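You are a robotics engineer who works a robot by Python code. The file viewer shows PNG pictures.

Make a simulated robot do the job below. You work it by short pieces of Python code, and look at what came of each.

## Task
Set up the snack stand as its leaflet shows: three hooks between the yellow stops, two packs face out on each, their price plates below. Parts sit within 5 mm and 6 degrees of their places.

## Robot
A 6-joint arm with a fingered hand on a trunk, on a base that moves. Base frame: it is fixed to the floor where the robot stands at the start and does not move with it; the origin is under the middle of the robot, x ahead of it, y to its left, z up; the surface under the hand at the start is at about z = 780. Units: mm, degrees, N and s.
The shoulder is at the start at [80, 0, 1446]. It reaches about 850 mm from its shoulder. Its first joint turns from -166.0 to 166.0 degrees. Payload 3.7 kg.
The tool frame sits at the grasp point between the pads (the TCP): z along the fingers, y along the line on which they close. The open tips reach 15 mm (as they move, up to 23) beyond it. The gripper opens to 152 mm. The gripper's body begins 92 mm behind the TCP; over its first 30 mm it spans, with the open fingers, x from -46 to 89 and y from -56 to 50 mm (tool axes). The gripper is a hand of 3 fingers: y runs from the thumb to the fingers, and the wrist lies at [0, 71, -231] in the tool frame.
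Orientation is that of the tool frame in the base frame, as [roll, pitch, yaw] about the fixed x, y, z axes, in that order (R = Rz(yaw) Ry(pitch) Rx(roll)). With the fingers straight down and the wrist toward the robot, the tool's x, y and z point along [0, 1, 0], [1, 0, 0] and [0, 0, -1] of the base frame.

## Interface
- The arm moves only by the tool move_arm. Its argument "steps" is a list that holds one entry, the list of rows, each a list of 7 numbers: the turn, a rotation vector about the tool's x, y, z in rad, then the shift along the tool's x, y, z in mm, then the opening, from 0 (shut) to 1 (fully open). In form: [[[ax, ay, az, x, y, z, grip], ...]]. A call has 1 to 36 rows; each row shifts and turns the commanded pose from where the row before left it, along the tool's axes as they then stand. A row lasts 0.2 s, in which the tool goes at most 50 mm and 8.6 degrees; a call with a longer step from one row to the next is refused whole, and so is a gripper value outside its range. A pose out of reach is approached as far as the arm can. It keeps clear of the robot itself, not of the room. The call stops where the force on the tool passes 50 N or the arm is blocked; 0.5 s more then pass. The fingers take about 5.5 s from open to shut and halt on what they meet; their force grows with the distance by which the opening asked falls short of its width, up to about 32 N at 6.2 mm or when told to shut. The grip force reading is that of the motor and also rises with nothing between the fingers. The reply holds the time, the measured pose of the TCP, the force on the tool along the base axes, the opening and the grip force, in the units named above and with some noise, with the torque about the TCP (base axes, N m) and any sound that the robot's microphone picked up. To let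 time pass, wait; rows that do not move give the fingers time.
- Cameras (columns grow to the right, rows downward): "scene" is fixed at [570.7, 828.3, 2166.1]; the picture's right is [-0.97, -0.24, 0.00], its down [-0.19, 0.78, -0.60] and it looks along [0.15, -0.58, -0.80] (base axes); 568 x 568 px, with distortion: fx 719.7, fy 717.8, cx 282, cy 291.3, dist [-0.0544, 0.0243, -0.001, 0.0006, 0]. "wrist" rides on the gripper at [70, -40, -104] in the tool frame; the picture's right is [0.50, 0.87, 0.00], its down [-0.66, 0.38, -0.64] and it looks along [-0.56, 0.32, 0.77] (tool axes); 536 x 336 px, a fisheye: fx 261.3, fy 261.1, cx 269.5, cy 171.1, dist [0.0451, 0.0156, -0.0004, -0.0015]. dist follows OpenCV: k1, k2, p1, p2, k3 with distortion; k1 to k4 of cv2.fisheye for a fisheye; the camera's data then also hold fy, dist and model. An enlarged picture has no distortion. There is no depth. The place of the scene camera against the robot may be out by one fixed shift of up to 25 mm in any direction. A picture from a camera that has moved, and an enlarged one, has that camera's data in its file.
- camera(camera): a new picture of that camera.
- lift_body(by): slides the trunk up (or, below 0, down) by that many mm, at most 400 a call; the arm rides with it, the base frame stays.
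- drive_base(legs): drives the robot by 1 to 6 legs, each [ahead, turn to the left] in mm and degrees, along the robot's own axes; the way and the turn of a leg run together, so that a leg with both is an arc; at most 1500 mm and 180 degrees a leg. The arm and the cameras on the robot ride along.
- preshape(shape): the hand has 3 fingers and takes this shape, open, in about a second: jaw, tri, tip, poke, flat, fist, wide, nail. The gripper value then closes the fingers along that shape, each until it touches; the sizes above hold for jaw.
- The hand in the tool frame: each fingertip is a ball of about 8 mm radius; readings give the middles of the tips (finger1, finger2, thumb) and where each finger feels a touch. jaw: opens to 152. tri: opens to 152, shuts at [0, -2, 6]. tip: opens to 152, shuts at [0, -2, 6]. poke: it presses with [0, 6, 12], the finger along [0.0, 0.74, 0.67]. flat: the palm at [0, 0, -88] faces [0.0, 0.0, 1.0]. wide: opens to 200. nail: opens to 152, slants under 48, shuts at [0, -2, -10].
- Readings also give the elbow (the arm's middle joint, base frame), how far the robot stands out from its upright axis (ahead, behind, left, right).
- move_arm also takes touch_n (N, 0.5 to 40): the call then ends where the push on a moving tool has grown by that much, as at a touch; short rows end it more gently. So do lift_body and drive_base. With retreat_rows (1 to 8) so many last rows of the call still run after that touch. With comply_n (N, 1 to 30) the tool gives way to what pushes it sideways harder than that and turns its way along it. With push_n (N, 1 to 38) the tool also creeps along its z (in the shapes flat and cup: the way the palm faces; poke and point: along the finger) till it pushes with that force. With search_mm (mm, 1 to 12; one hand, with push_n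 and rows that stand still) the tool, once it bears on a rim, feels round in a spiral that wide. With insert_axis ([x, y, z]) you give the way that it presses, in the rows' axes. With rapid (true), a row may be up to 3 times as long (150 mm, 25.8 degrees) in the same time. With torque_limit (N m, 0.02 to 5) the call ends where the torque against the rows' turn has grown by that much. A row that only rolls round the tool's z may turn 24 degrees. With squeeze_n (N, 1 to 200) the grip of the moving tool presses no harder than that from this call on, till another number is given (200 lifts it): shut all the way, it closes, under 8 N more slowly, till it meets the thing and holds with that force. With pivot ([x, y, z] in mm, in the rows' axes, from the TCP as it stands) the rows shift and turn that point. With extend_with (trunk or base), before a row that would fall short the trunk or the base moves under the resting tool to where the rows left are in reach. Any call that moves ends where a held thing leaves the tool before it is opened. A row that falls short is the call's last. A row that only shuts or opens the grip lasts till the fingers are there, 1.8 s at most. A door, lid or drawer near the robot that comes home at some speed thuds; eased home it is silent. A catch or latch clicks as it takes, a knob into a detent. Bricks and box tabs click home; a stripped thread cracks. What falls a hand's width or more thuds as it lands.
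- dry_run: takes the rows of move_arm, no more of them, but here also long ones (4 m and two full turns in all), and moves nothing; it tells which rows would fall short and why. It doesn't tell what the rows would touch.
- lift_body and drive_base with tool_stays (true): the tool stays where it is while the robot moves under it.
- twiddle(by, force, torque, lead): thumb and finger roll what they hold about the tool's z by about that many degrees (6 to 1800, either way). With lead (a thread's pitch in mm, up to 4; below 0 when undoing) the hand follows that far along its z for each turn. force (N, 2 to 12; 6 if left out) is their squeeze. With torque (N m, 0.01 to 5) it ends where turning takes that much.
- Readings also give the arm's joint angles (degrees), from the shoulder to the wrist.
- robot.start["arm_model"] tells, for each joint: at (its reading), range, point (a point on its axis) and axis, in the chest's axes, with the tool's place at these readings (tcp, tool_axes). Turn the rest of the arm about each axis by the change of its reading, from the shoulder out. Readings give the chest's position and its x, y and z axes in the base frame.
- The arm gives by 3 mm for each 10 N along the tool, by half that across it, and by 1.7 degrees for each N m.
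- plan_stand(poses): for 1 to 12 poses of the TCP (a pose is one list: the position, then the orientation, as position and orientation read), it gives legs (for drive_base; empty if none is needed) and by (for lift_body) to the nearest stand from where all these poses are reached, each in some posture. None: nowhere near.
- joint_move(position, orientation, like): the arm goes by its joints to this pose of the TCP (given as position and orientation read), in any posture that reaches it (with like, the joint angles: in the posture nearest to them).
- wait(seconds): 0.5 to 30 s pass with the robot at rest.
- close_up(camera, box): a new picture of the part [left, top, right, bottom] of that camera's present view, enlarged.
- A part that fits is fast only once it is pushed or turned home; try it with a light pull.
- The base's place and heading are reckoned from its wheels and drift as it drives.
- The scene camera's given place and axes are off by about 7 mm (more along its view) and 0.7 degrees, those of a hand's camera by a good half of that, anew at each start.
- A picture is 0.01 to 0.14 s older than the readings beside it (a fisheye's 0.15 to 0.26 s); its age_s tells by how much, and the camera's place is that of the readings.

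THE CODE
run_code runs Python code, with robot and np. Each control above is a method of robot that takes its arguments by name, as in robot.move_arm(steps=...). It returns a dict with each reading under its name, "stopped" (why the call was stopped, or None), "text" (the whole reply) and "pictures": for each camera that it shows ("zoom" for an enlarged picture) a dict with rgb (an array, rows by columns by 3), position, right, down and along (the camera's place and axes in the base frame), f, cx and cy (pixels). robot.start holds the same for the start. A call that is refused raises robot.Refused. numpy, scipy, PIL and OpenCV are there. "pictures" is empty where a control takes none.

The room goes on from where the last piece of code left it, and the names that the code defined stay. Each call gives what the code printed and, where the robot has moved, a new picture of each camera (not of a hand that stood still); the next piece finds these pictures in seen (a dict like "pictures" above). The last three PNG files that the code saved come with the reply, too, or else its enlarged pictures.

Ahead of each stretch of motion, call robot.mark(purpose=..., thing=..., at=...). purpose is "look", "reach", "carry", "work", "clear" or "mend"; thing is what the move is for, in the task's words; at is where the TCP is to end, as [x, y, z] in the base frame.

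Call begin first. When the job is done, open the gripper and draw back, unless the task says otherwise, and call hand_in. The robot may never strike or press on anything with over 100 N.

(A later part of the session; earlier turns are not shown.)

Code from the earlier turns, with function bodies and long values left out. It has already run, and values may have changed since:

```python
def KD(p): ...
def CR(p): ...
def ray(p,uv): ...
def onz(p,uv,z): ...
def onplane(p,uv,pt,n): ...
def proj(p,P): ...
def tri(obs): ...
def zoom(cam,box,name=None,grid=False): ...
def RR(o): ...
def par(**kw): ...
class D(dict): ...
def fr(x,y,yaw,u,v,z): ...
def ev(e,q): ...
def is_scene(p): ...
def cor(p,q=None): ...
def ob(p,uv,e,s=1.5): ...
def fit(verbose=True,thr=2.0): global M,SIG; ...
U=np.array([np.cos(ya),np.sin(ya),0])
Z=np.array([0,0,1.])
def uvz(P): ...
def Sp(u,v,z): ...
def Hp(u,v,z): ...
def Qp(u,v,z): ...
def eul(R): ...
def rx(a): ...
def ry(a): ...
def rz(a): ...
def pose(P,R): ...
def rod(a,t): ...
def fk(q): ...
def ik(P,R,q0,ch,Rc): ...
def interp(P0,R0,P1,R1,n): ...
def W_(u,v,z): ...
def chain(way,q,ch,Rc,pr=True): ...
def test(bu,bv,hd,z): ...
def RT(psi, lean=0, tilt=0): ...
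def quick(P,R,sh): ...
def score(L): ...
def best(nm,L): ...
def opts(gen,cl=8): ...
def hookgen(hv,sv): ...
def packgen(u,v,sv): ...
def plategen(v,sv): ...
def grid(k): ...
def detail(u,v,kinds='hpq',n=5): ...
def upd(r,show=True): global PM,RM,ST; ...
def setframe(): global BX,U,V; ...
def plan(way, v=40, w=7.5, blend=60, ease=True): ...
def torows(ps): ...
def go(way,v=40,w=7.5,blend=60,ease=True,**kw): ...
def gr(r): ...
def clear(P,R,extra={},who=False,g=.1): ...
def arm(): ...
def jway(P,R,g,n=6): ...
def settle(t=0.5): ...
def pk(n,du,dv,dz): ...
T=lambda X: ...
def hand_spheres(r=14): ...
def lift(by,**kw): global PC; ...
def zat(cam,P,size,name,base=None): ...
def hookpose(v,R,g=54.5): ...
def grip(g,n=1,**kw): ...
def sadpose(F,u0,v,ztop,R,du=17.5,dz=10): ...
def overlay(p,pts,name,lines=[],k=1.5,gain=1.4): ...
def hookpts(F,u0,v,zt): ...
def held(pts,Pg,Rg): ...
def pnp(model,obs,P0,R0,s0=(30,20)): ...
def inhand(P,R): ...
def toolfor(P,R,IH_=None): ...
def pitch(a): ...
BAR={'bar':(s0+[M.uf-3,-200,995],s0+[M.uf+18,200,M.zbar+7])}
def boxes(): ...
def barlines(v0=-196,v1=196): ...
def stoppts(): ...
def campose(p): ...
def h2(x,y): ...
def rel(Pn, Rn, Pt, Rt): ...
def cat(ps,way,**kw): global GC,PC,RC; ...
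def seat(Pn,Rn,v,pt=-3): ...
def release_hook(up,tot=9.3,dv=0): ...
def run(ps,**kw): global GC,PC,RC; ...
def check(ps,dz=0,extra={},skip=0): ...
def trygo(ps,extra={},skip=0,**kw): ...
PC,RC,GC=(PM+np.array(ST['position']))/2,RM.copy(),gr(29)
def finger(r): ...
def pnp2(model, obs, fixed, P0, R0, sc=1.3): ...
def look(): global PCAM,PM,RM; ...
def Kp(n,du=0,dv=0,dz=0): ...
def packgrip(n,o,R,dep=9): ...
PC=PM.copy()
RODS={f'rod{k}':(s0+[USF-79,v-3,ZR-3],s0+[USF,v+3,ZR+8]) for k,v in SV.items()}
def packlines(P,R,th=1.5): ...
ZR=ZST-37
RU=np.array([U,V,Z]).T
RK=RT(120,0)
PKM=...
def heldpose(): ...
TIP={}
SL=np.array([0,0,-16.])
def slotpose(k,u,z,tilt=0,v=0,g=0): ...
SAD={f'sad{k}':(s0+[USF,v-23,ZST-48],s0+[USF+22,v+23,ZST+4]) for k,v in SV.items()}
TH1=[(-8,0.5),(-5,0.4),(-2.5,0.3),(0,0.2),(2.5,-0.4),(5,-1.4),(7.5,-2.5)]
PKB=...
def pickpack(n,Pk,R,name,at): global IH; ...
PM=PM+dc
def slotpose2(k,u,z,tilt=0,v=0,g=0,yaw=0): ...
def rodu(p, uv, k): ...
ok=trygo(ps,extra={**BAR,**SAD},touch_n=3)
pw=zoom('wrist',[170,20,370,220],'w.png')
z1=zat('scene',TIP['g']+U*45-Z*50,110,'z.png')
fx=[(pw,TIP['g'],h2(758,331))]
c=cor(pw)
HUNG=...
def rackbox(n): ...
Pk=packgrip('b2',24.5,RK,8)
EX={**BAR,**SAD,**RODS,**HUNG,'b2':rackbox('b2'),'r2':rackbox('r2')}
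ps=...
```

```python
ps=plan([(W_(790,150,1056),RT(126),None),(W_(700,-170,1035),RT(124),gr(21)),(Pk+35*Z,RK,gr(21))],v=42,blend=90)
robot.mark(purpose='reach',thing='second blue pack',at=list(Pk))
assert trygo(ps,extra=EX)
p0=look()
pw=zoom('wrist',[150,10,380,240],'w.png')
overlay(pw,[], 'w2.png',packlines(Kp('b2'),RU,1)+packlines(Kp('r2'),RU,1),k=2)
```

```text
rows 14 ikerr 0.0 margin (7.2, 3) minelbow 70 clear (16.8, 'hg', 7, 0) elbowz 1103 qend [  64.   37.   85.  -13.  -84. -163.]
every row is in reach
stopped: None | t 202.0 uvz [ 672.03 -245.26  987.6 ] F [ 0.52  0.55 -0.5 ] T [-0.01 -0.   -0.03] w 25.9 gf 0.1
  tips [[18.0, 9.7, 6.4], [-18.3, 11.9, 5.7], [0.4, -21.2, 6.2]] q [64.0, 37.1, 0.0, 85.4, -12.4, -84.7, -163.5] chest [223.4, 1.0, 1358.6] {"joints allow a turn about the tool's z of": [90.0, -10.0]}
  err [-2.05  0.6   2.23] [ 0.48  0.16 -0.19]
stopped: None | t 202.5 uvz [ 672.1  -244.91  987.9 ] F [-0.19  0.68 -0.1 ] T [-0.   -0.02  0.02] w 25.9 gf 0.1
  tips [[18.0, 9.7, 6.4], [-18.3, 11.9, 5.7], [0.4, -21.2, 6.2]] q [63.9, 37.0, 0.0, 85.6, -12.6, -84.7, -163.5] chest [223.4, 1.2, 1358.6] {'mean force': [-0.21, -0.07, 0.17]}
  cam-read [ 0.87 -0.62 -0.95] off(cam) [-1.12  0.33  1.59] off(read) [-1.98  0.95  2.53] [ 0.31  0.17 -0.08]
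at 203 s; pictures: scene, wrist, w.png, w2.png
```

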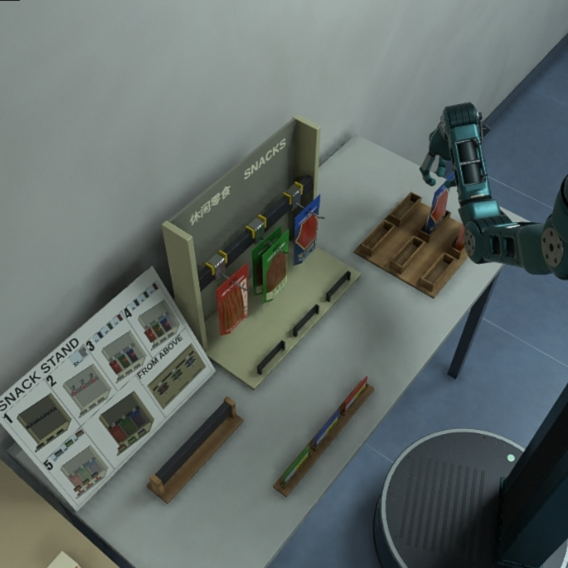

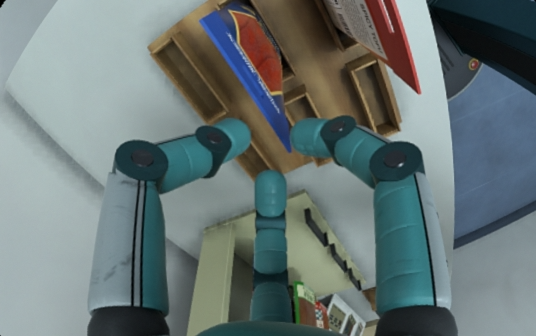

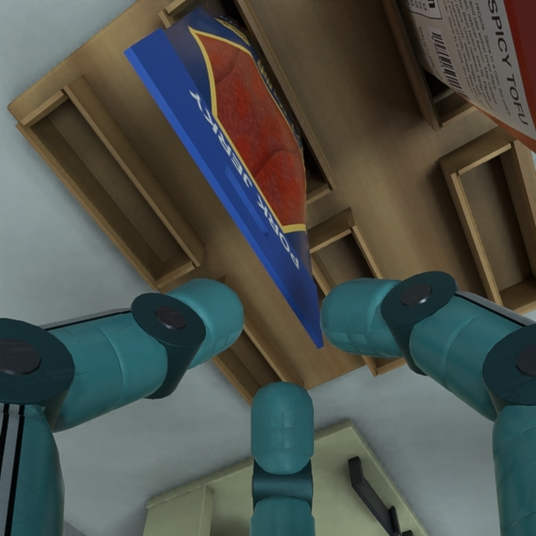

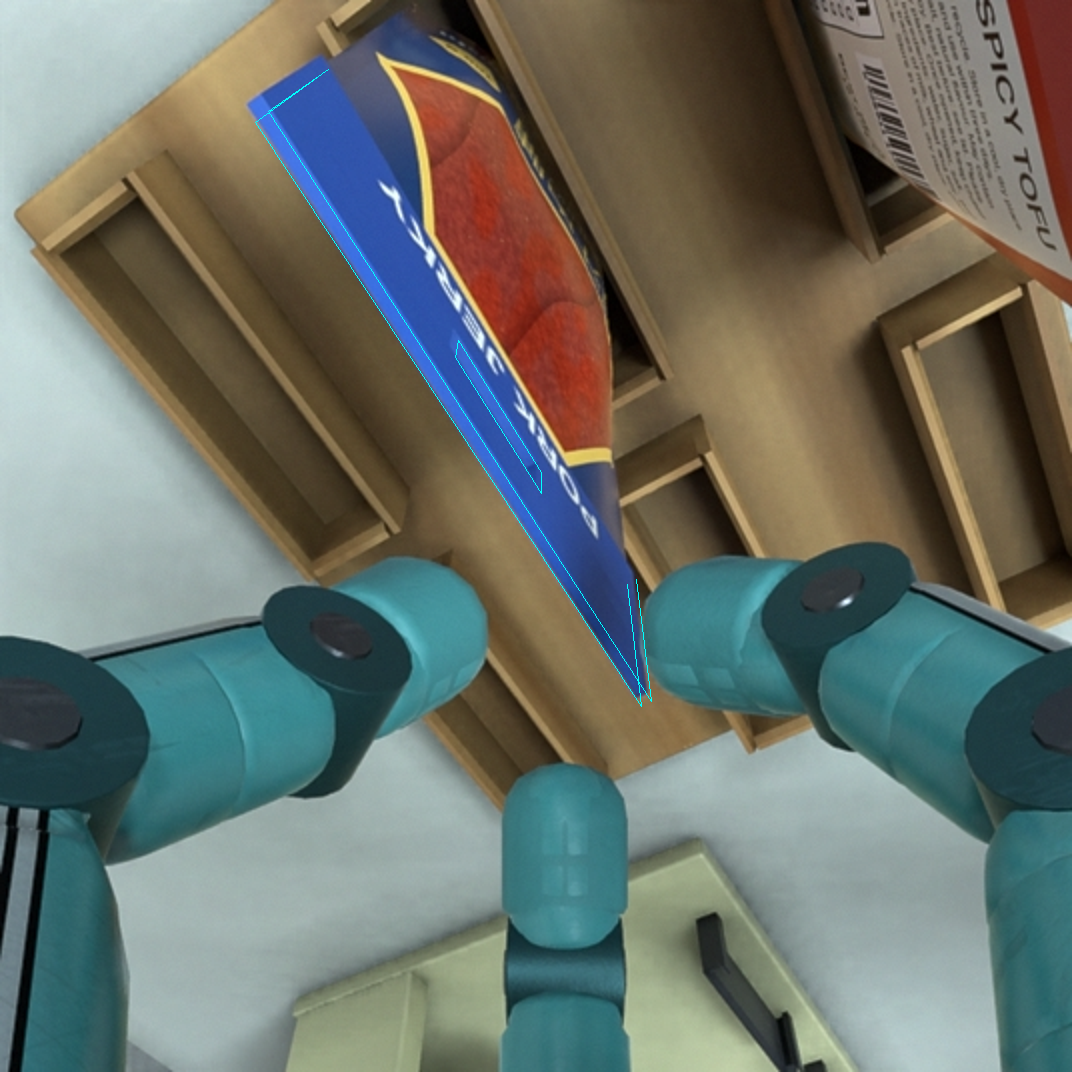

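```python
Pk=packgrip('b2',23.0,RK,8)
pickpack('b2',Pk,RK,'second blue pack',W_(839,78,1014))
p0=look()
pw=zoom('wrist',[110,0,360,250],'w.png')
Pn,Rn=heldpose()
overlay(pw,[Pn+Rn@np.array(PKM['BR'],float)], 'w2.png',packlines(Pn,Rn,1),k=2)
z1=zat('scene',Pn-Z*80,90,'z.png')
overlay(z1,[Pn+Rn@np.array(v,float) for v in PKM.values()], 'z2.png',[],k=2)
```

```text
stopped: None | t 203.8 uvz [ 675.56 -247.12  949.8 ] F [ 0.18  0.08 -0.3 ] T [-0.01 -0.04 -0.02] w 25.9 gf 0.0
  tips [[18.0, 9.7, 6.4], [-18.3, 11.9, 5.7], [0.4, -21.2, 6.2]] q [63.8, 35.2, 0.0, 80.2, -12.8, -77.8, -161.8] chest [223.4, 1.3, 1358.6] {"joints allow a turn about the tool's z of": [100.0, -10.0]}
  err [-0.07  0.88  1.5 ] [0.35 0.2  0.01]
stopped: None | t 205.8 uvz [ 675.78 -247.13  949.5 ] F [0.21 0.53 0.4 ] T [-0.    0.01  0.  ] w 0.1 gf 21.2
  tips [[8.0, 4.8, 5.3], [-6.5, 3.6, 5.7], [0.1, -5.9, 5.0]] q [63.8, 35.2, 0.0, 80.1, -12.8, -77.7, -161.8] chest [223.4, 1.4, 1358.6] {'mean force': [0.01, 0.08, 0.22], 'touch': [[4.2, 2.1, 6.0], None, None], "joints allow a turn about the tool's z of": [100.0, -10.0]}
  err [0.15 0.86 1.2 ] [ 0.21  0.24 -0.19]
stopped: None | t 207.4 uvz [ 676.54 -247.89  997.5 ] F [ 0.35 -0.06 -1.9 ] T [ 0.04 -0.01 -0.01] w 0.2 gf 21.0
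  tips [[8.0, 4.8, 5.3], [-6.2, 2.8, 5.4], [0.1, -5.9, 5.0]] q [63.9, 38.5, 0.0, 85.0, -12.5, -85.6, -163.7] chest [223.5, 1.0, 1358.6] {'touch': [[3.7, 1.2, 6.4], None, None], "joints allow a turn about the tool's z of": [90.0, 0.0]}
  err [0.91 0.1  1.2 ] [0.16 0.32 0.01]
stopped: None | t 207.9 uvz [ 676.49 -248.02  997.4 ] F [-0.35  0.06 -1.2 ] T [ 0.04 -0.05  0.02] w 0.2 gf 20.9
  tips [[8.0, 4.8, 5.3], [-6.2, 2.8, 5.4], [0.1, -5.9, 5.0]] q [63.9, 38.5, 0.0, 85.0, -12.5, -85.6, -163.7] chest [223.5, 1.1, 1358.6] {'mean force': [-0.11, -0.22, -0.72], 'touch': [[3.9, 2.6, 6.1], None, None]}
  cam-read [0.56 0.   1.02] off(cam) [ 1.42 -0.03  2.11] off(read) [ 0.86 -0.03  1.1 ] [ 0.3   0.22 -0.02]
at 208 s; pictures: scene, wrist, w2.png, z.png, z2.png
```

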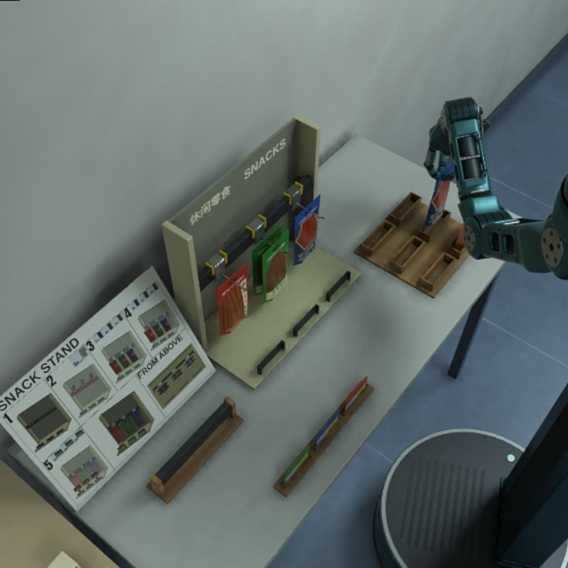

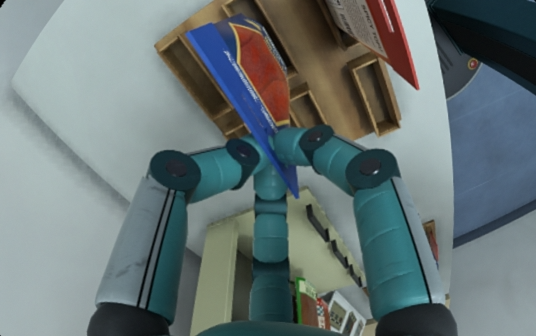

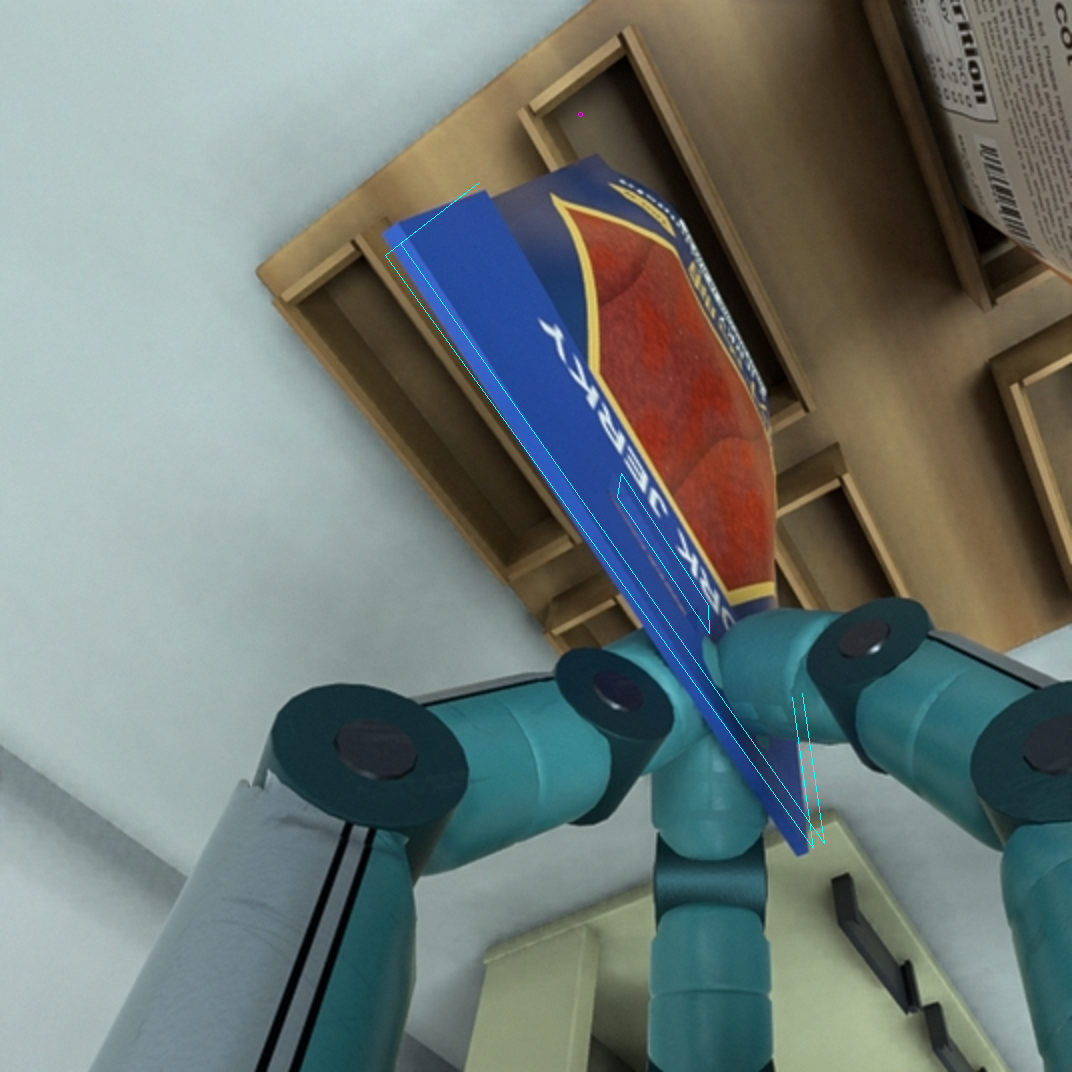

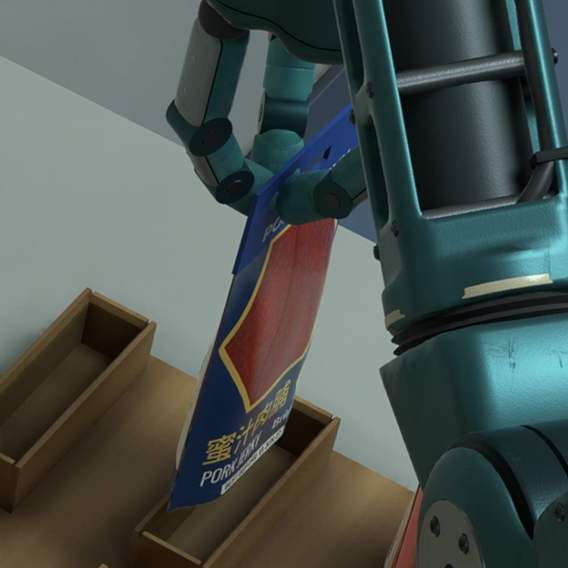

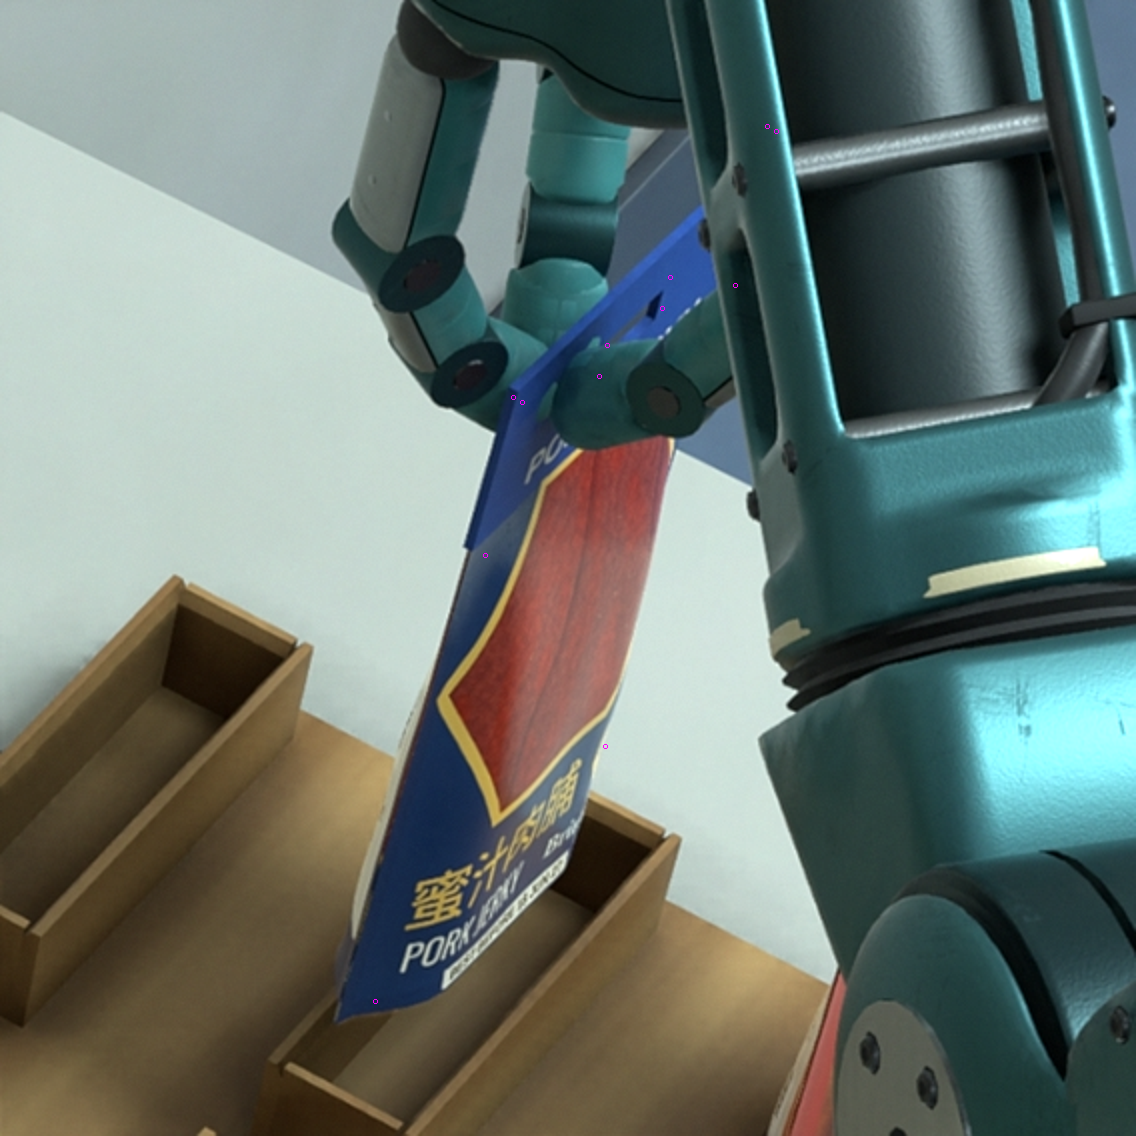

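```python
Pn,Rn=pnp(PKM,[(pw,'TRb',h2(382,235)),(pw,'TRf',h2(398,224)),(pw,'HR',h2(486,190)),(pw,'TLb',h2(797,857)),(pw,'TLf',h2(809,852)),(pw,'BR',h2(596,154),2),(z1,'TLb',h2(511,389)),(z1,'HL',h2(472,550)),(z1,'sTR',h2(663,290)),(z1,'BL',h2(338,1022),2)],Pn,Rn)
IH=inhand(Pn,Rn)
Pt,Rt=toolfor(TIP['b']-U*13+Z*16.5,RU);print(uvz(Pt))
EX={**BAR,**SAD,**RODS,**HUNG,'r2':rackbox('r2')}
for y in (0,6,12):
    ps=plan([(W_(735,-130,1012),rod(Z,np.radians(y/2))@RC,0),(W_(762,uvz(Pt)[1],uvz(Pt)[2]),rod(Z,np.radians(y))@Rt,0),(Pt,Rt,0)],v=30,blend=[90,25])
    check(ps,extra=EX)
```

```text
pnp [ 674.23 -272.57  999.04] rot(u,v,z) [ 3.86 -0.22 -0.6 ] res [ 0.8  0.5  0.4  0.4  0.2  0.5  0.5 -2.1  0.3 -1.9  1.   1.1 -1.5 -2.1  0.2 -0.2 -0.1 -2.6  0.5 -0.8] sig [0.12 0.12 0.23 0.22 0.19 0.15]
[ 792.88   78.42 1019.62]
rows 15 ikerr 0.0 margin (9.1, 0) minelbow 85 clear (5.1, 'rodb', 14, 14) elbowz 1098 qend [  20.   41.   85.  -39. -101. -134.]
rows 15 ikerr 0.0 margin (8.9, 0) minelbow 85 clear (5.1, 'rodb', 14, 14) elbowz 1095 qend [  20.   41.   85.  -39. -101. -134.]
rows 15 ikerr 0.0 margin (8.7, 0) minelbow 85 clear (5.1, 'rodb', 14, 14) elbowz 1092 qend [  20.   41.   85.  -39. -101. -134.]
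at 208 s; pictures: none, as the robot has not moved
```

```python
ps=plan([(W_(735,-130,1014),RC,0),(W_(762,uvz(Pt)[1],uvz(Pt)[2]),Rt,0),(Pt,Rt,0)],v=30,blend=[90,25])
assert trygo(ps,extra=EX)
p0=look()
pw=zoom('wrist',[110,0,360,250],'w.png')
Pn,Rn=heldpose()
overlay(pw,[TIP['b'],Pn+Rn@np.array(PKM['BR'],float)], 'w2.png',[],k=2)
z1=zat('scene',Pn-Z*70,90,'z.png')
overlay(z1,[Pn+Rn@np.array(v,float) for v in PKM.values()]+[TIP['b']], 'z2.png',[],k=2)
print(uvz(Pn))
```

```text
rows 15 ikerr 0.0 margin (9.1, 0) minelbow 85 clear (5.1, 'rodb', 14, 14) elbowz 1098 qend [  20.   41.   85.  -39. -101. -134.]
every row is in reach
stopped: None | t 211.2 uvz [ 794.62   78.48 1020.3 ] F [-0.13  0.05 -0.8 ] T [ 0.03  0.03 -0.03] w 0.2 gf 20.7
  tips [[8.0, 4.8, 5.3], [-6.2, 2.8, 5.4], [0.1, -5.9, 5.0]] q [20.1, 41.2, 0.0, 84.1, -38.8, -101.6, -134.0] chest [224.7, 1.9, 1358.9] {'touch': [[3.6, 1.3, 5.4], None, None], "joints allow a turn about the tool's z of": [30.0, -40.0]}
  err [1.73 0.06 0.68] [ 0.42  0.39 -0.13]
stopped: None | t 211.7 uvz [ 794.17   78.51 1020.3 ] F [ 0.01 -0.54 -1.1 ] T [ 0.01  0.   -0.01] w 0.2 gf 21.0
  tips [[8.0, 4.8, 5.3], [-6.2, 2.8, 5.4], [0.1, -5.9, 5.0]] q [20.1, 41.1, 0.0, 84.3, -38.8, -101.5, -134.0] chest [224.6, 2.1, 1358.9] {'mean force': [0.49, 0.22, -1.34], 'touch': [[4.7, 2.8, 6.3], None, None]}
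  cam-read [ 1.94 -1.69 -0.43] off(cam) [ 3.23 -1.6   0.25] off(read) [1.29 0.09 0.68] [ 0.5   0.22 -0.26]
[ 793.45   52.34 1021.95]
at 212 s; pictures: scene, wrist, w2.png, z.png, z2.png
```

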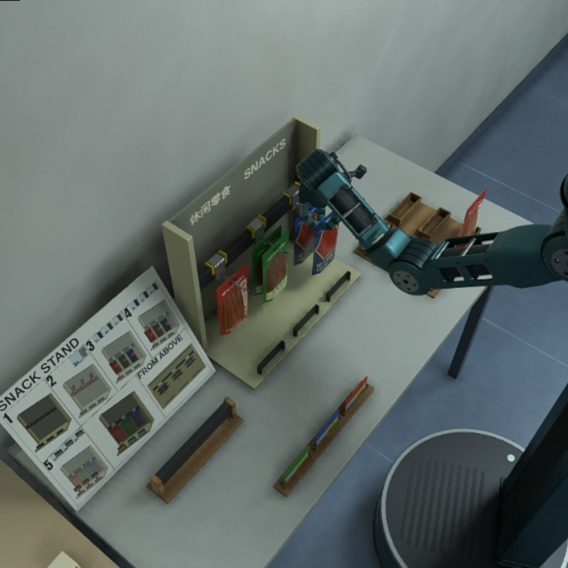

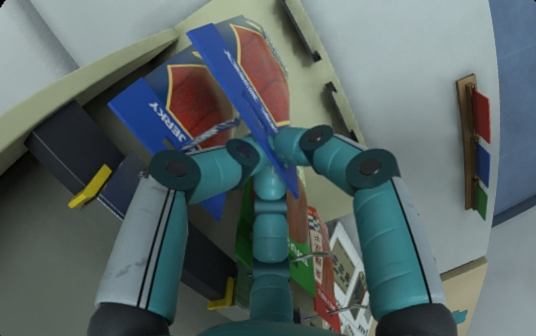

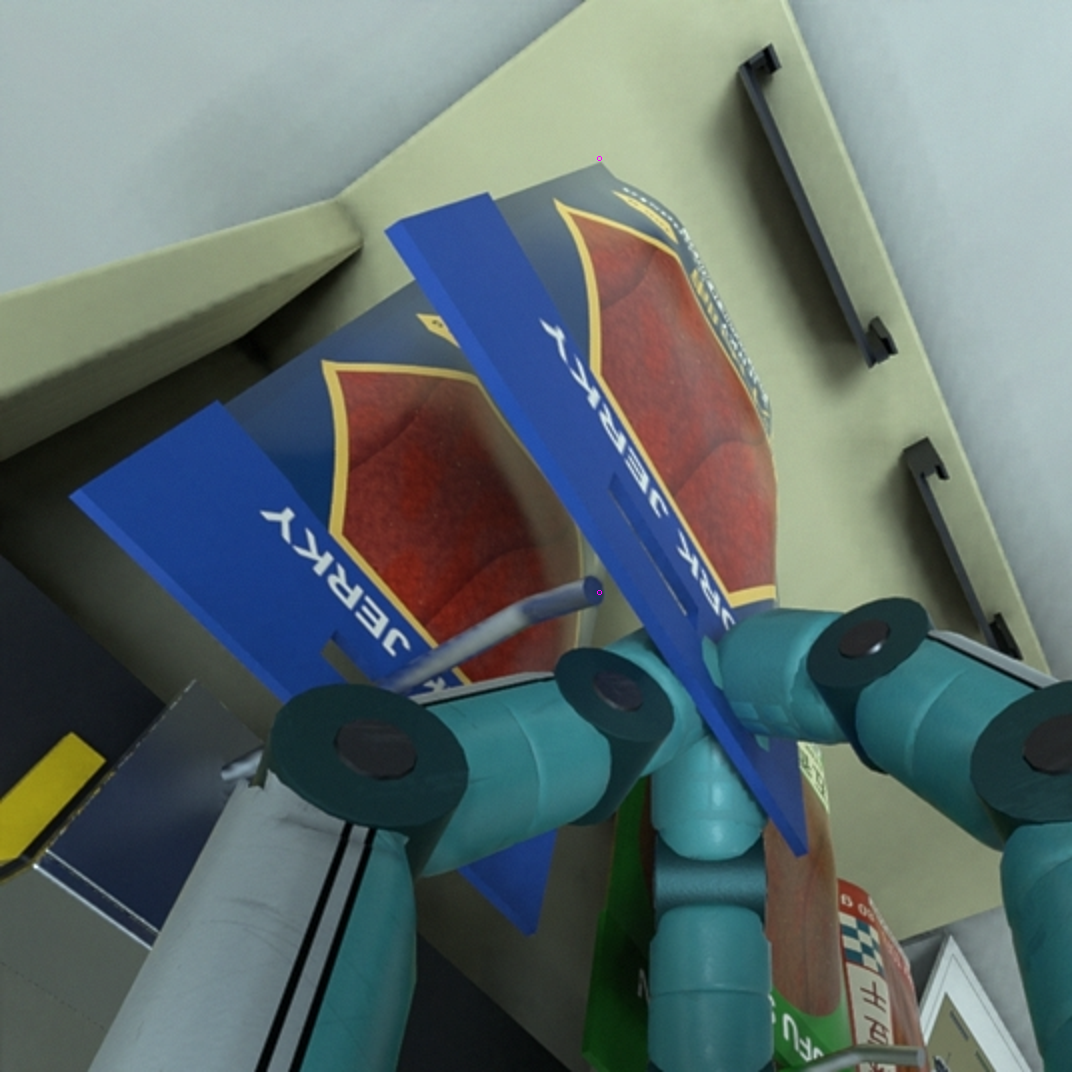

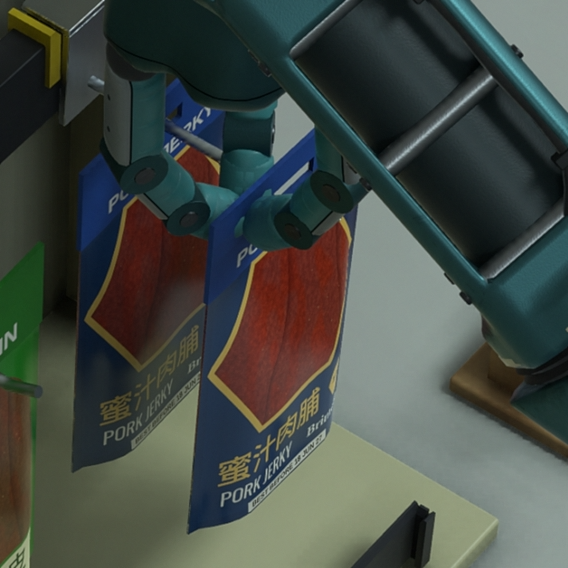

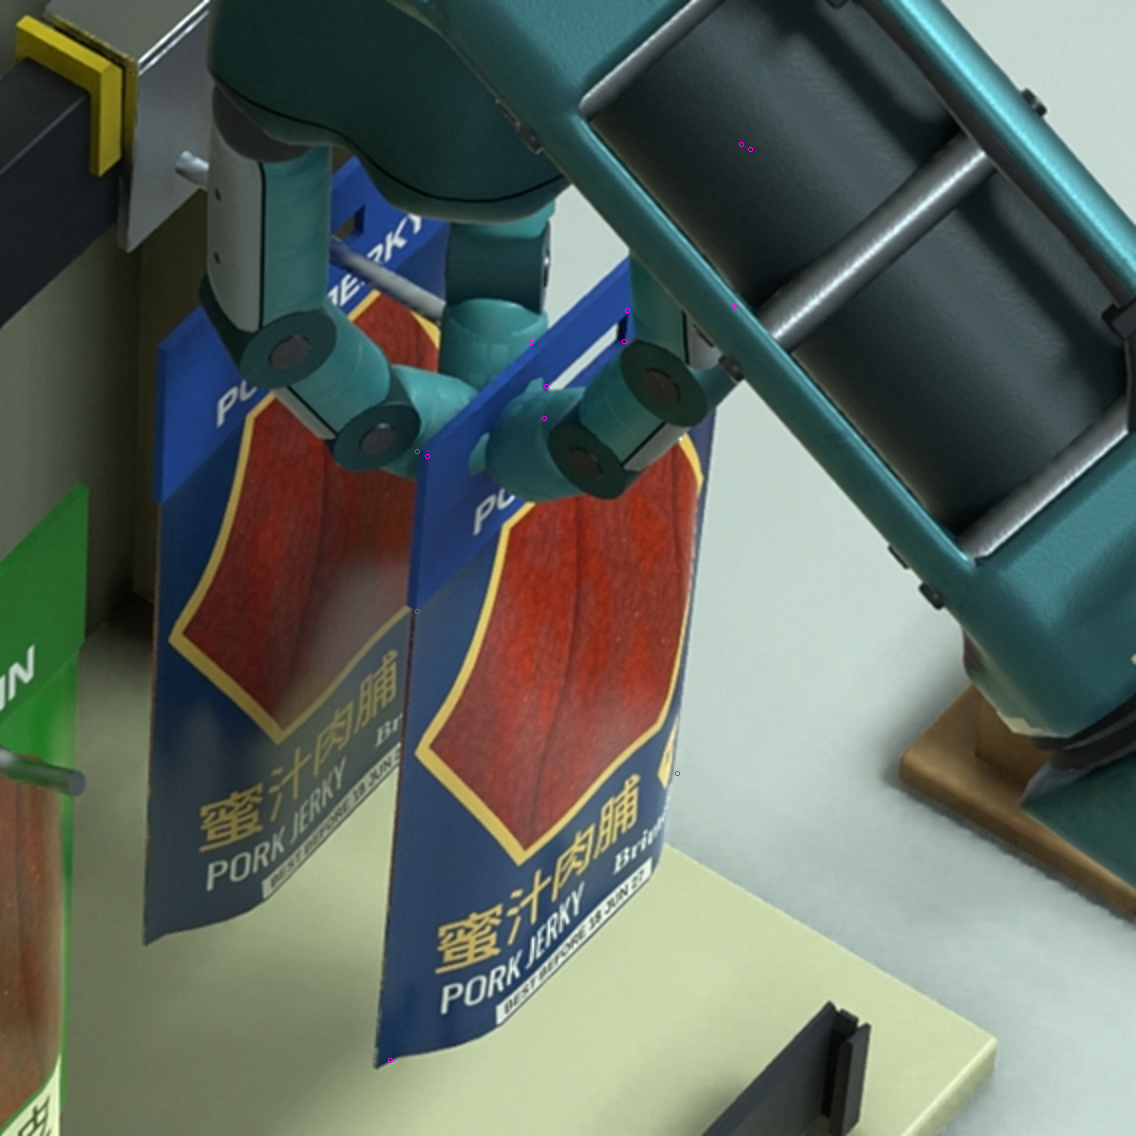

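```python
fx=[(pw,TIP['b'],h2(594,591))]
Pn,Rn,dc=pnp2(PKM,[(pw,'TRb',h2(385,231)),(pw,'TRf',h2(401,220)),(pw,'HR',h2(489,192)),(pw,'TLb',h2(797,857)),(pw,'TLf',h2(808,852)),(pw,'sBR',h2(616,473)),(pw,'sBL',h2(699,607)),(z1,'TLb',h2(418,451)),(z1,'HL',h2(416,609)),(z1,'sTR',h2(627,311))],fx,Pn,Rn)
print('slot-tip',uvz(Pn+Rn@SL-TIP['b']))
Pb,Rb,_=pnp2(PKM,[(pw,'TRb',h2(69,497)),(pw,'HR',h2(219,400)),(pw,'TLf',h2(535,932)),(z1,'TLb',h2(158,345)),(z1,'HL',h2(161,502)),(z1,'sTR',h2(364,203)),(z1,'BL',h2(146,944))],fx,W_(849,54,ZR+13.5),RU)
print(rodu(pw,h2(225,773),'b'),rodu(z1,h2(184,163),'b'))
```

```text
pnp2 [ 792.86   52.74 1022.56] rot [ 1.02 -0.11 -0.64] camshift [-0.42  0.58 -0.01] res [ 0.3  0.4 -0.   0.3 -0.2 -0.2  0.1 -0.   0.4  0.2 -0.8 -1.4 -0.   0.7 -0.  -0.8 -0.5  0.8  0.7  0.2  0.3 -0.1]
slot-tip [-10.43  -0.92   1.15]
pnp2 [ 849.64   54.46 1014.35] rot [ 0.01 -0.49  1.  ] camshift [-0.45  0.62 -0.15] res [ 0.1 -0.8 -0.1  0.7  0.   0.2 -0.2  0.   0.   0.3 -0.1 -0.3  0.2 -0.2  0.1  0.1]
(884.3, 1.3) (881.3, 0.6)
at 212 s; pictures: none, as the robot has not moved
```

```python
PM=PM+dc; REF=(PC.copy(),RC.copy(),PM.copy(),Pn+Rn@SL,Rn.copy());IH=inhand(Pn,Rn)
TH4=[(u,z,0,0) for u,z in TH1]+[(10.5,-4,0,0.7),(13.5,-5.4,0,2.5),(16.5,-5.8,0,5),(19.5,-5.8,0,7.5),(22.5,-5.8,0.2,9.5),(25.5,-5.8,0.4,10.5),(28.5,-5.8,0.6,10.5),(31.5,-5.7,0.7,10.5),(34.5,-5.6,0.7,10.5),(37,-5.5,0.7,10.5),(38.7,-5.4,0.7,10.5)]
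ps=[slotpose2('b',u,z,t,yaw=y) for u,z,t,y in TH4]
robot.mark(purpose='carry',thing='second blue pack',at=list(ps[-1][0]))
ok=trygo(ps,extra={**BAR,**SAD},touch_n=2.8)
p0=look()
pw=zoom('wrist',[130,10,330,210],'w.png')
z1=zat('scene',TIP['b']+U*45-Z*60,100,'z.png')
overlay(pw,[W_(881.5,54,ZR)], 'w2.png',packlines(W_(860.3,54,ZR+13.5),pitch(-6),1),k=2)
overlay(z1,[W_(881.5,54,ZR)], 'z2.png',packlines(W_(860.3,54,ZR+13.5),pitch(-6),1),k=2)
```

```text
rows 18 ikerr 0.0 margin (14.4, 0) minelbow 75 clear (7.5, 'sadb', 17, 17) elbowz 1122 qend [  20.   44.   75.  -34.  -90. -139.]
every row is in reach
stopped: None | t 215.5 uvz [ 837.67   80.16 1014.5 ] F [-0.49  0.12 -1.  ] T [0.02 0.01 0.01] w 0.2 gf 21.0
  tips [[8.0, 4.8, 5.3], [-6.2, 2.8, 5.4], [0.1, -5.9, 5.0]] q [20.3, 44.8, 0.0, 74.5, -34.3, -90.0, -138.4] chest [224.5, 2.3, 1358.9] {'touch': [[3.8, 2.1, 6.2], None, None], "joints allow a turn about the tool's z of": [70.0, -30.0]}
  err [0.59 0.53 1.85] [-0.04  0.11 -0.2 ]
stopped: None | t 216.1 uvz [ 837.59   80.34 1014.4 ] F [-0.57  0.3  -1.2 ] T [0.02 0.02 0.03] w 0.2 gf 21.5
  tips [[8.0, 4.8, 5.3], [-6.2, 2.8, 5.4], [0.1, -5.9, 5.0]] q [20.2, 44.8, 0.0, 74.6, -34.3, -90.0, -138.4] chest [224.4, 2.4, 1358.9] {'mean force': [-0.31, 0.29, -0.53], 'touch': [[4.2, 1.1, 6.5], None, None]}
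  cam-read [ 0.38 -0.87 -0.07] off(cam) [ 0.89 -0.16  1.68] off(read) [0.51 0.71 1.75] [ 0.02  0.26 -0.08]
at 216 s; pictures: scene, wrist, z.png, w2.png, z2.png
```

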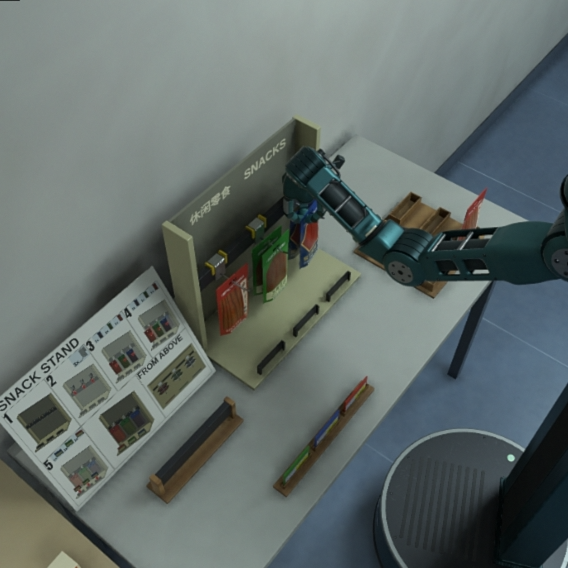

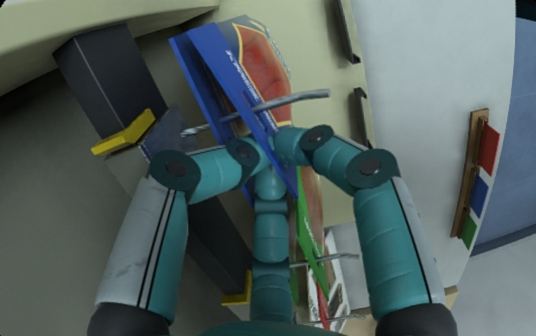

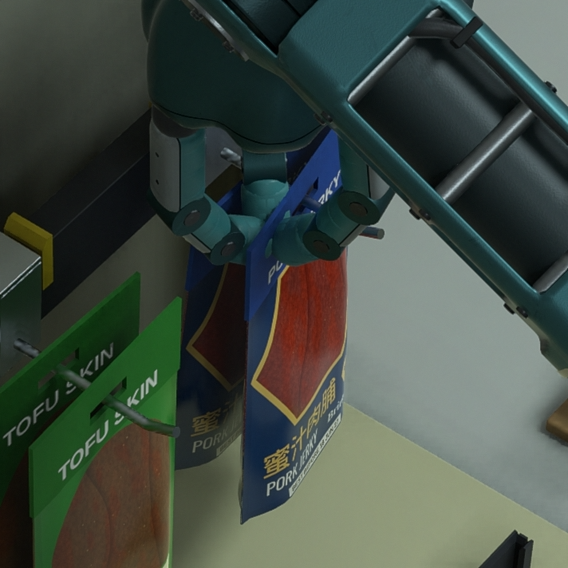

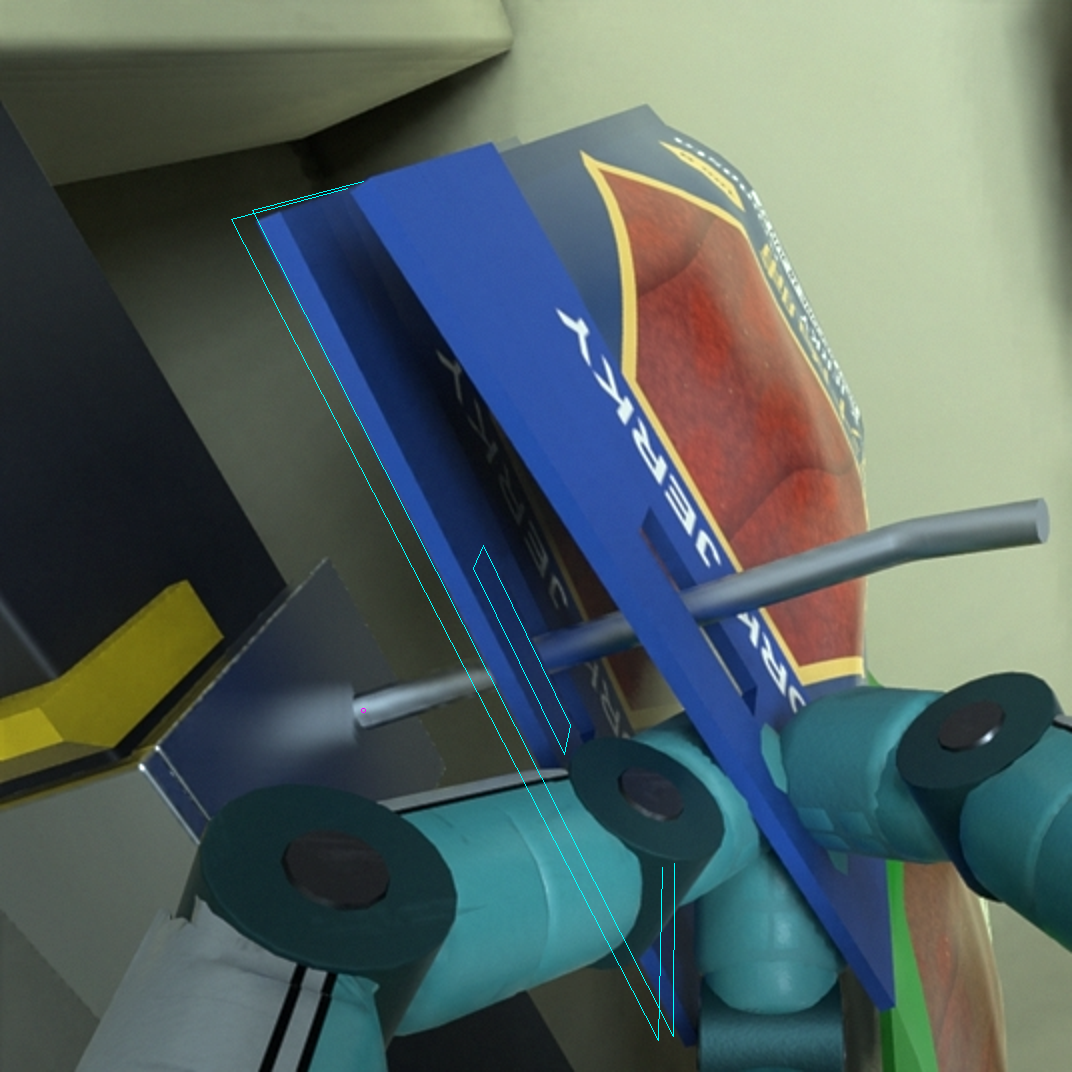

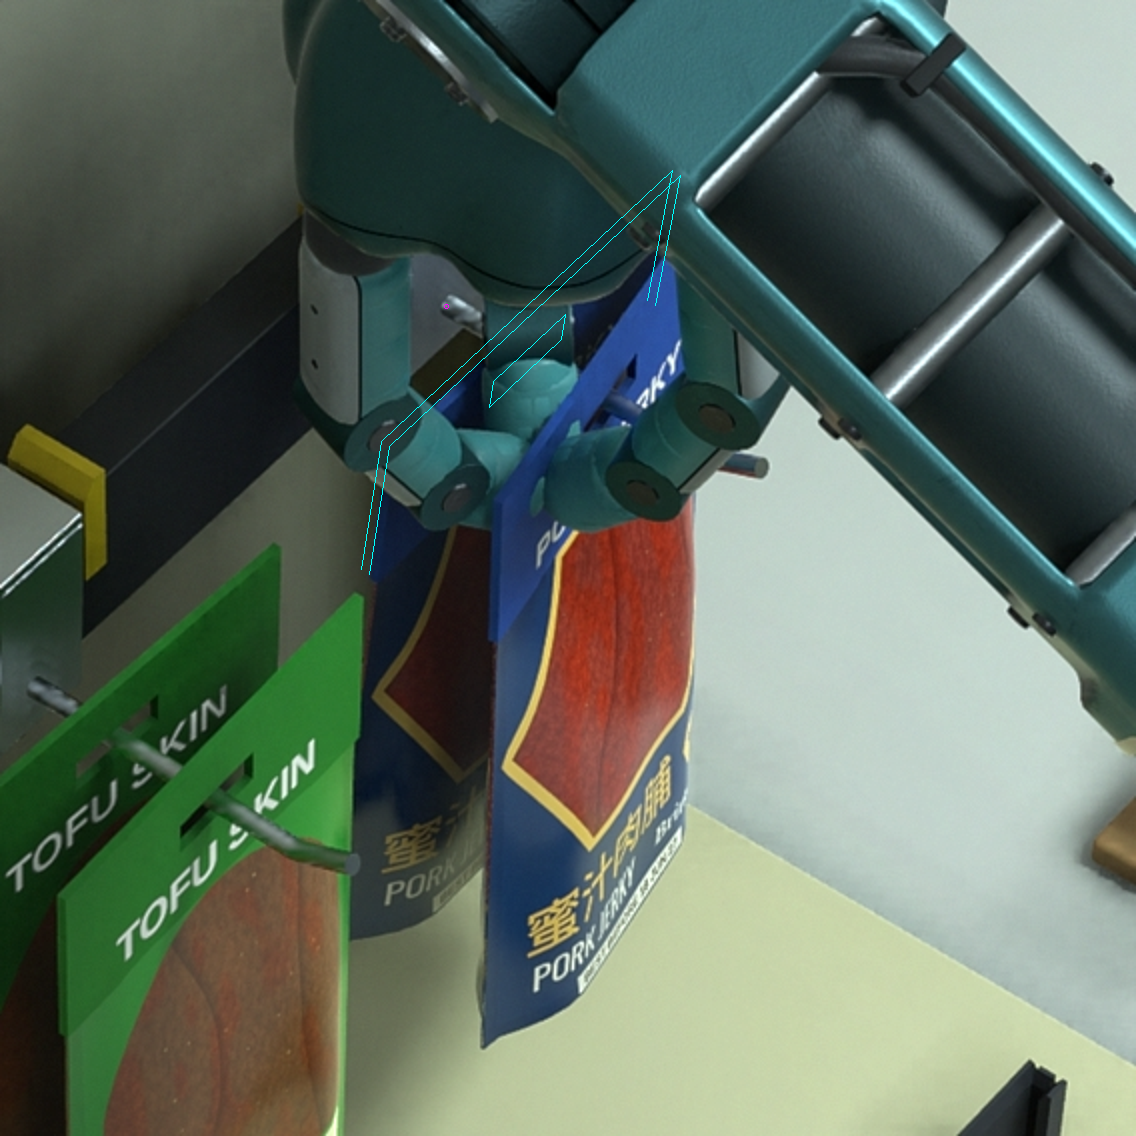

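```python
print([rodu(pw,x,'b') for x in [h2(355,712),h2(538,655),h2(688,607)]])
fx=[(pw,TIP['b'],h2(1042,521))]
P2,R2,dc=pnp2(PKM,[(pw,'TRb',h2(351,190)),(pw,'HR',h2(493,141)),(pw,'sBR',h2(654,507)),(pw,'sBL',h2(759,688)),(pw,'TLf',h2(895,1006)),(z1,'HL',h2(498,643)),(z1,'TLf',h2(503,499)),(z1,'sTR',h2(637,354))],fx,W_(840,54,ZR+16),RU)
print(uvz(P2+R2@SL))
```

```text
[(882.8, 0.2), (858.9, 0.0), (840.6, 0.2)]
pnp2 [ 840.88   54.93 1016.55] rot [ 0.49  0.63 10.38] camshift [ 0.8   0.4  -1.11] res [ 0.4  0.2  1.   0.6 -1.8 -1.  -0.2 -0.7  0.5  1.   0.3 -0.4 -0.2  1.6  0.3 -1.4 -0.  -0.1]
[ 840.7    55.05 1000.55]
at 216 s; pictures: none, as the robot has not moved
```

```python
ps=[slotpose2('b',u,z,t,yaw=y,v=v) for u,z,t,y,v in [(40.3,-5.4,0.8,10.5,0),(41.4,-5.4,0.9,10.5,0),(41.4,-5.4,0.9,10.5,0),(39.8,-5.4,0.9,9,-.2),(37.8,-5.5,0.9,6.3,-.5),(35.8,-5.7,0.9,3.2,-.8),(34.3,-5.9,0.9,0,-1)]]
robot.mark(purpose='carry',thing='second blue pack',at=list(ps[-1][0]))
assert trygo(ps,extra={**BAR,**SAD},touch_n=3)
robot.mark(purpose='clear',thing='second blue pack',at=list(PC+Z*34))
grip(0.086)
run(plan([(PC+Z*14,RC,GC),(PC+Z*34,RC,gr(19))],v=11,blend=5))
settle(0.8)
p0=look()
pw=zoom('wrist',[170,20,370,220],'w.png')
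z1=zat('scene',TIP['b']+U*45-Z*60,100,'z.png')
L=packlines(W_(861.5,54,ZR+13.5),RU,1)+packlines(W_(837.5,54,ZR+13.5),RU,1)
overlay(pw,[TIP['b']], 'w2.png',L,k=2)
overlay(z1,[], 'z2.png',L,k=2)
```

```text
rows 7 ikerr 0.0 margin (21.7, 6) minelbow 70 clear (5.8, 'sadb', 17, 1) elbowz 1140 qend [  20.   47.   70.  -39.  -93. -129.]
every row is in reach
stopped: None | t 218.0 uvz [ 838.1    79.15 1012.8 ] F [ 0.42  0.29 -0.8 ] T [ 0.01 -0.02  0.02] w 0.2 gf 20.6
  tips [[8.0, 4.8, 5.3], [-6.2, 2.8, 5.4], [0.1, -5.9, 5.0]] q [19.7, 47.1, 0.0, 69.6, -39.0, -93.4, -128.9] chest [224.5, 2.4, 1358.9] {'touch': [[4.3, 2.2, 6.0], None, None], "joints allow a turn about the tool's z of": [60.0, -40.0]}
  err [0.94 0.54 0.64] [ 0.03  0.23 -0.  ]
stopped: None | t 219.4 uvz [ 838.1    79.15 1012.9 ] F [ 0.26  0.66 -0.3 ] T [-0.    0.01 -0.02] w 12.2 gf 0.0
  tips [[13.2, 8.9, 6.9], [-13.2, 7.3, 5.6], [0.5, -15.0, 5.8]] q [19.7, 47.1, 0.0, 69.5, -39.0, -93.3, -128.9] chest [222.4, 0.5, 1357.9] {'mean force': [0.21, -0.15, -0.28], 'touch': [None, None, [5.3, -22.2, 9.6]], "joints allow a turn about the tool's z of": [60.0, -40.0]}
  err [0.94 0.54 0.74] [0.03 0.23 0.1 ]
stopped: None | t 220.9 uvz [ 838.02   76.83 1048.2 ] F [ 0.33 -0.51  0.9 ] T [-0.03 -0.03  0.  ] w 20.6 gf 0.0
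  tips [[16.8, 10.5, 6.9], [-16.0, 8.9, 6.1], [-0.3, -18.6, 5.6]] q [19.8, 49.6, 0.0, 72.2, -39.4, -97.3, -132.3] chest [222.4, 0.3, 1357.9] {"joints allow a turn about the tool's z of": [50.0, -40.0]}
  err [ 0.85 -1.78  2.04] [ 0.03  0.23 -0.  ]
stopped: None | t 221.7 uvz [ 838.11   76.86 1048.1 ] F [ 1.2  -0.25 -0.3 ] T [ 0.02 -0.02  0.  ] w 20.7 gf 0.0
  tips [[16.8, 10.5, 6.9], [-16.0, 8.9, 6.1], [-0.3, -18.6, 5.6]] q [19.8, 49.6, 0.0, 72.2, -39.3, -97.3, -132.2] chest [222.4, 0.3, 1357.9] {'mean force': [0.02, -0.09, -0.04]}
stopped: None | t 222.2 uvz [ 838.11   76.86 1048.1 ] F [-1.02 -0.66  0.1 ] T [-0.    0.03  0.02] w 20.7 gf 0.0
  tips [[16.8, 10.5, 6.9], [-16.0, 8.9, 6.1], [-0.3, -18.6, 5.6]] q [19.8, 49.6, 0.0, 72.2, -39.3, -97.3, -132.2] chest [222.4, 0.3, 1357.9] {'mean force': [0.01, 0.44, 0.2]}
  cam-read [0.79 0.93 0.62] off(cam) [ 1.73 -0.82  2.56] off(read) [ 0.94 -1.74  1.94] [0.15 0.17 0.13]
at 222 s; pictures: scene, wrist, z.png, w2.png, z2.png
```

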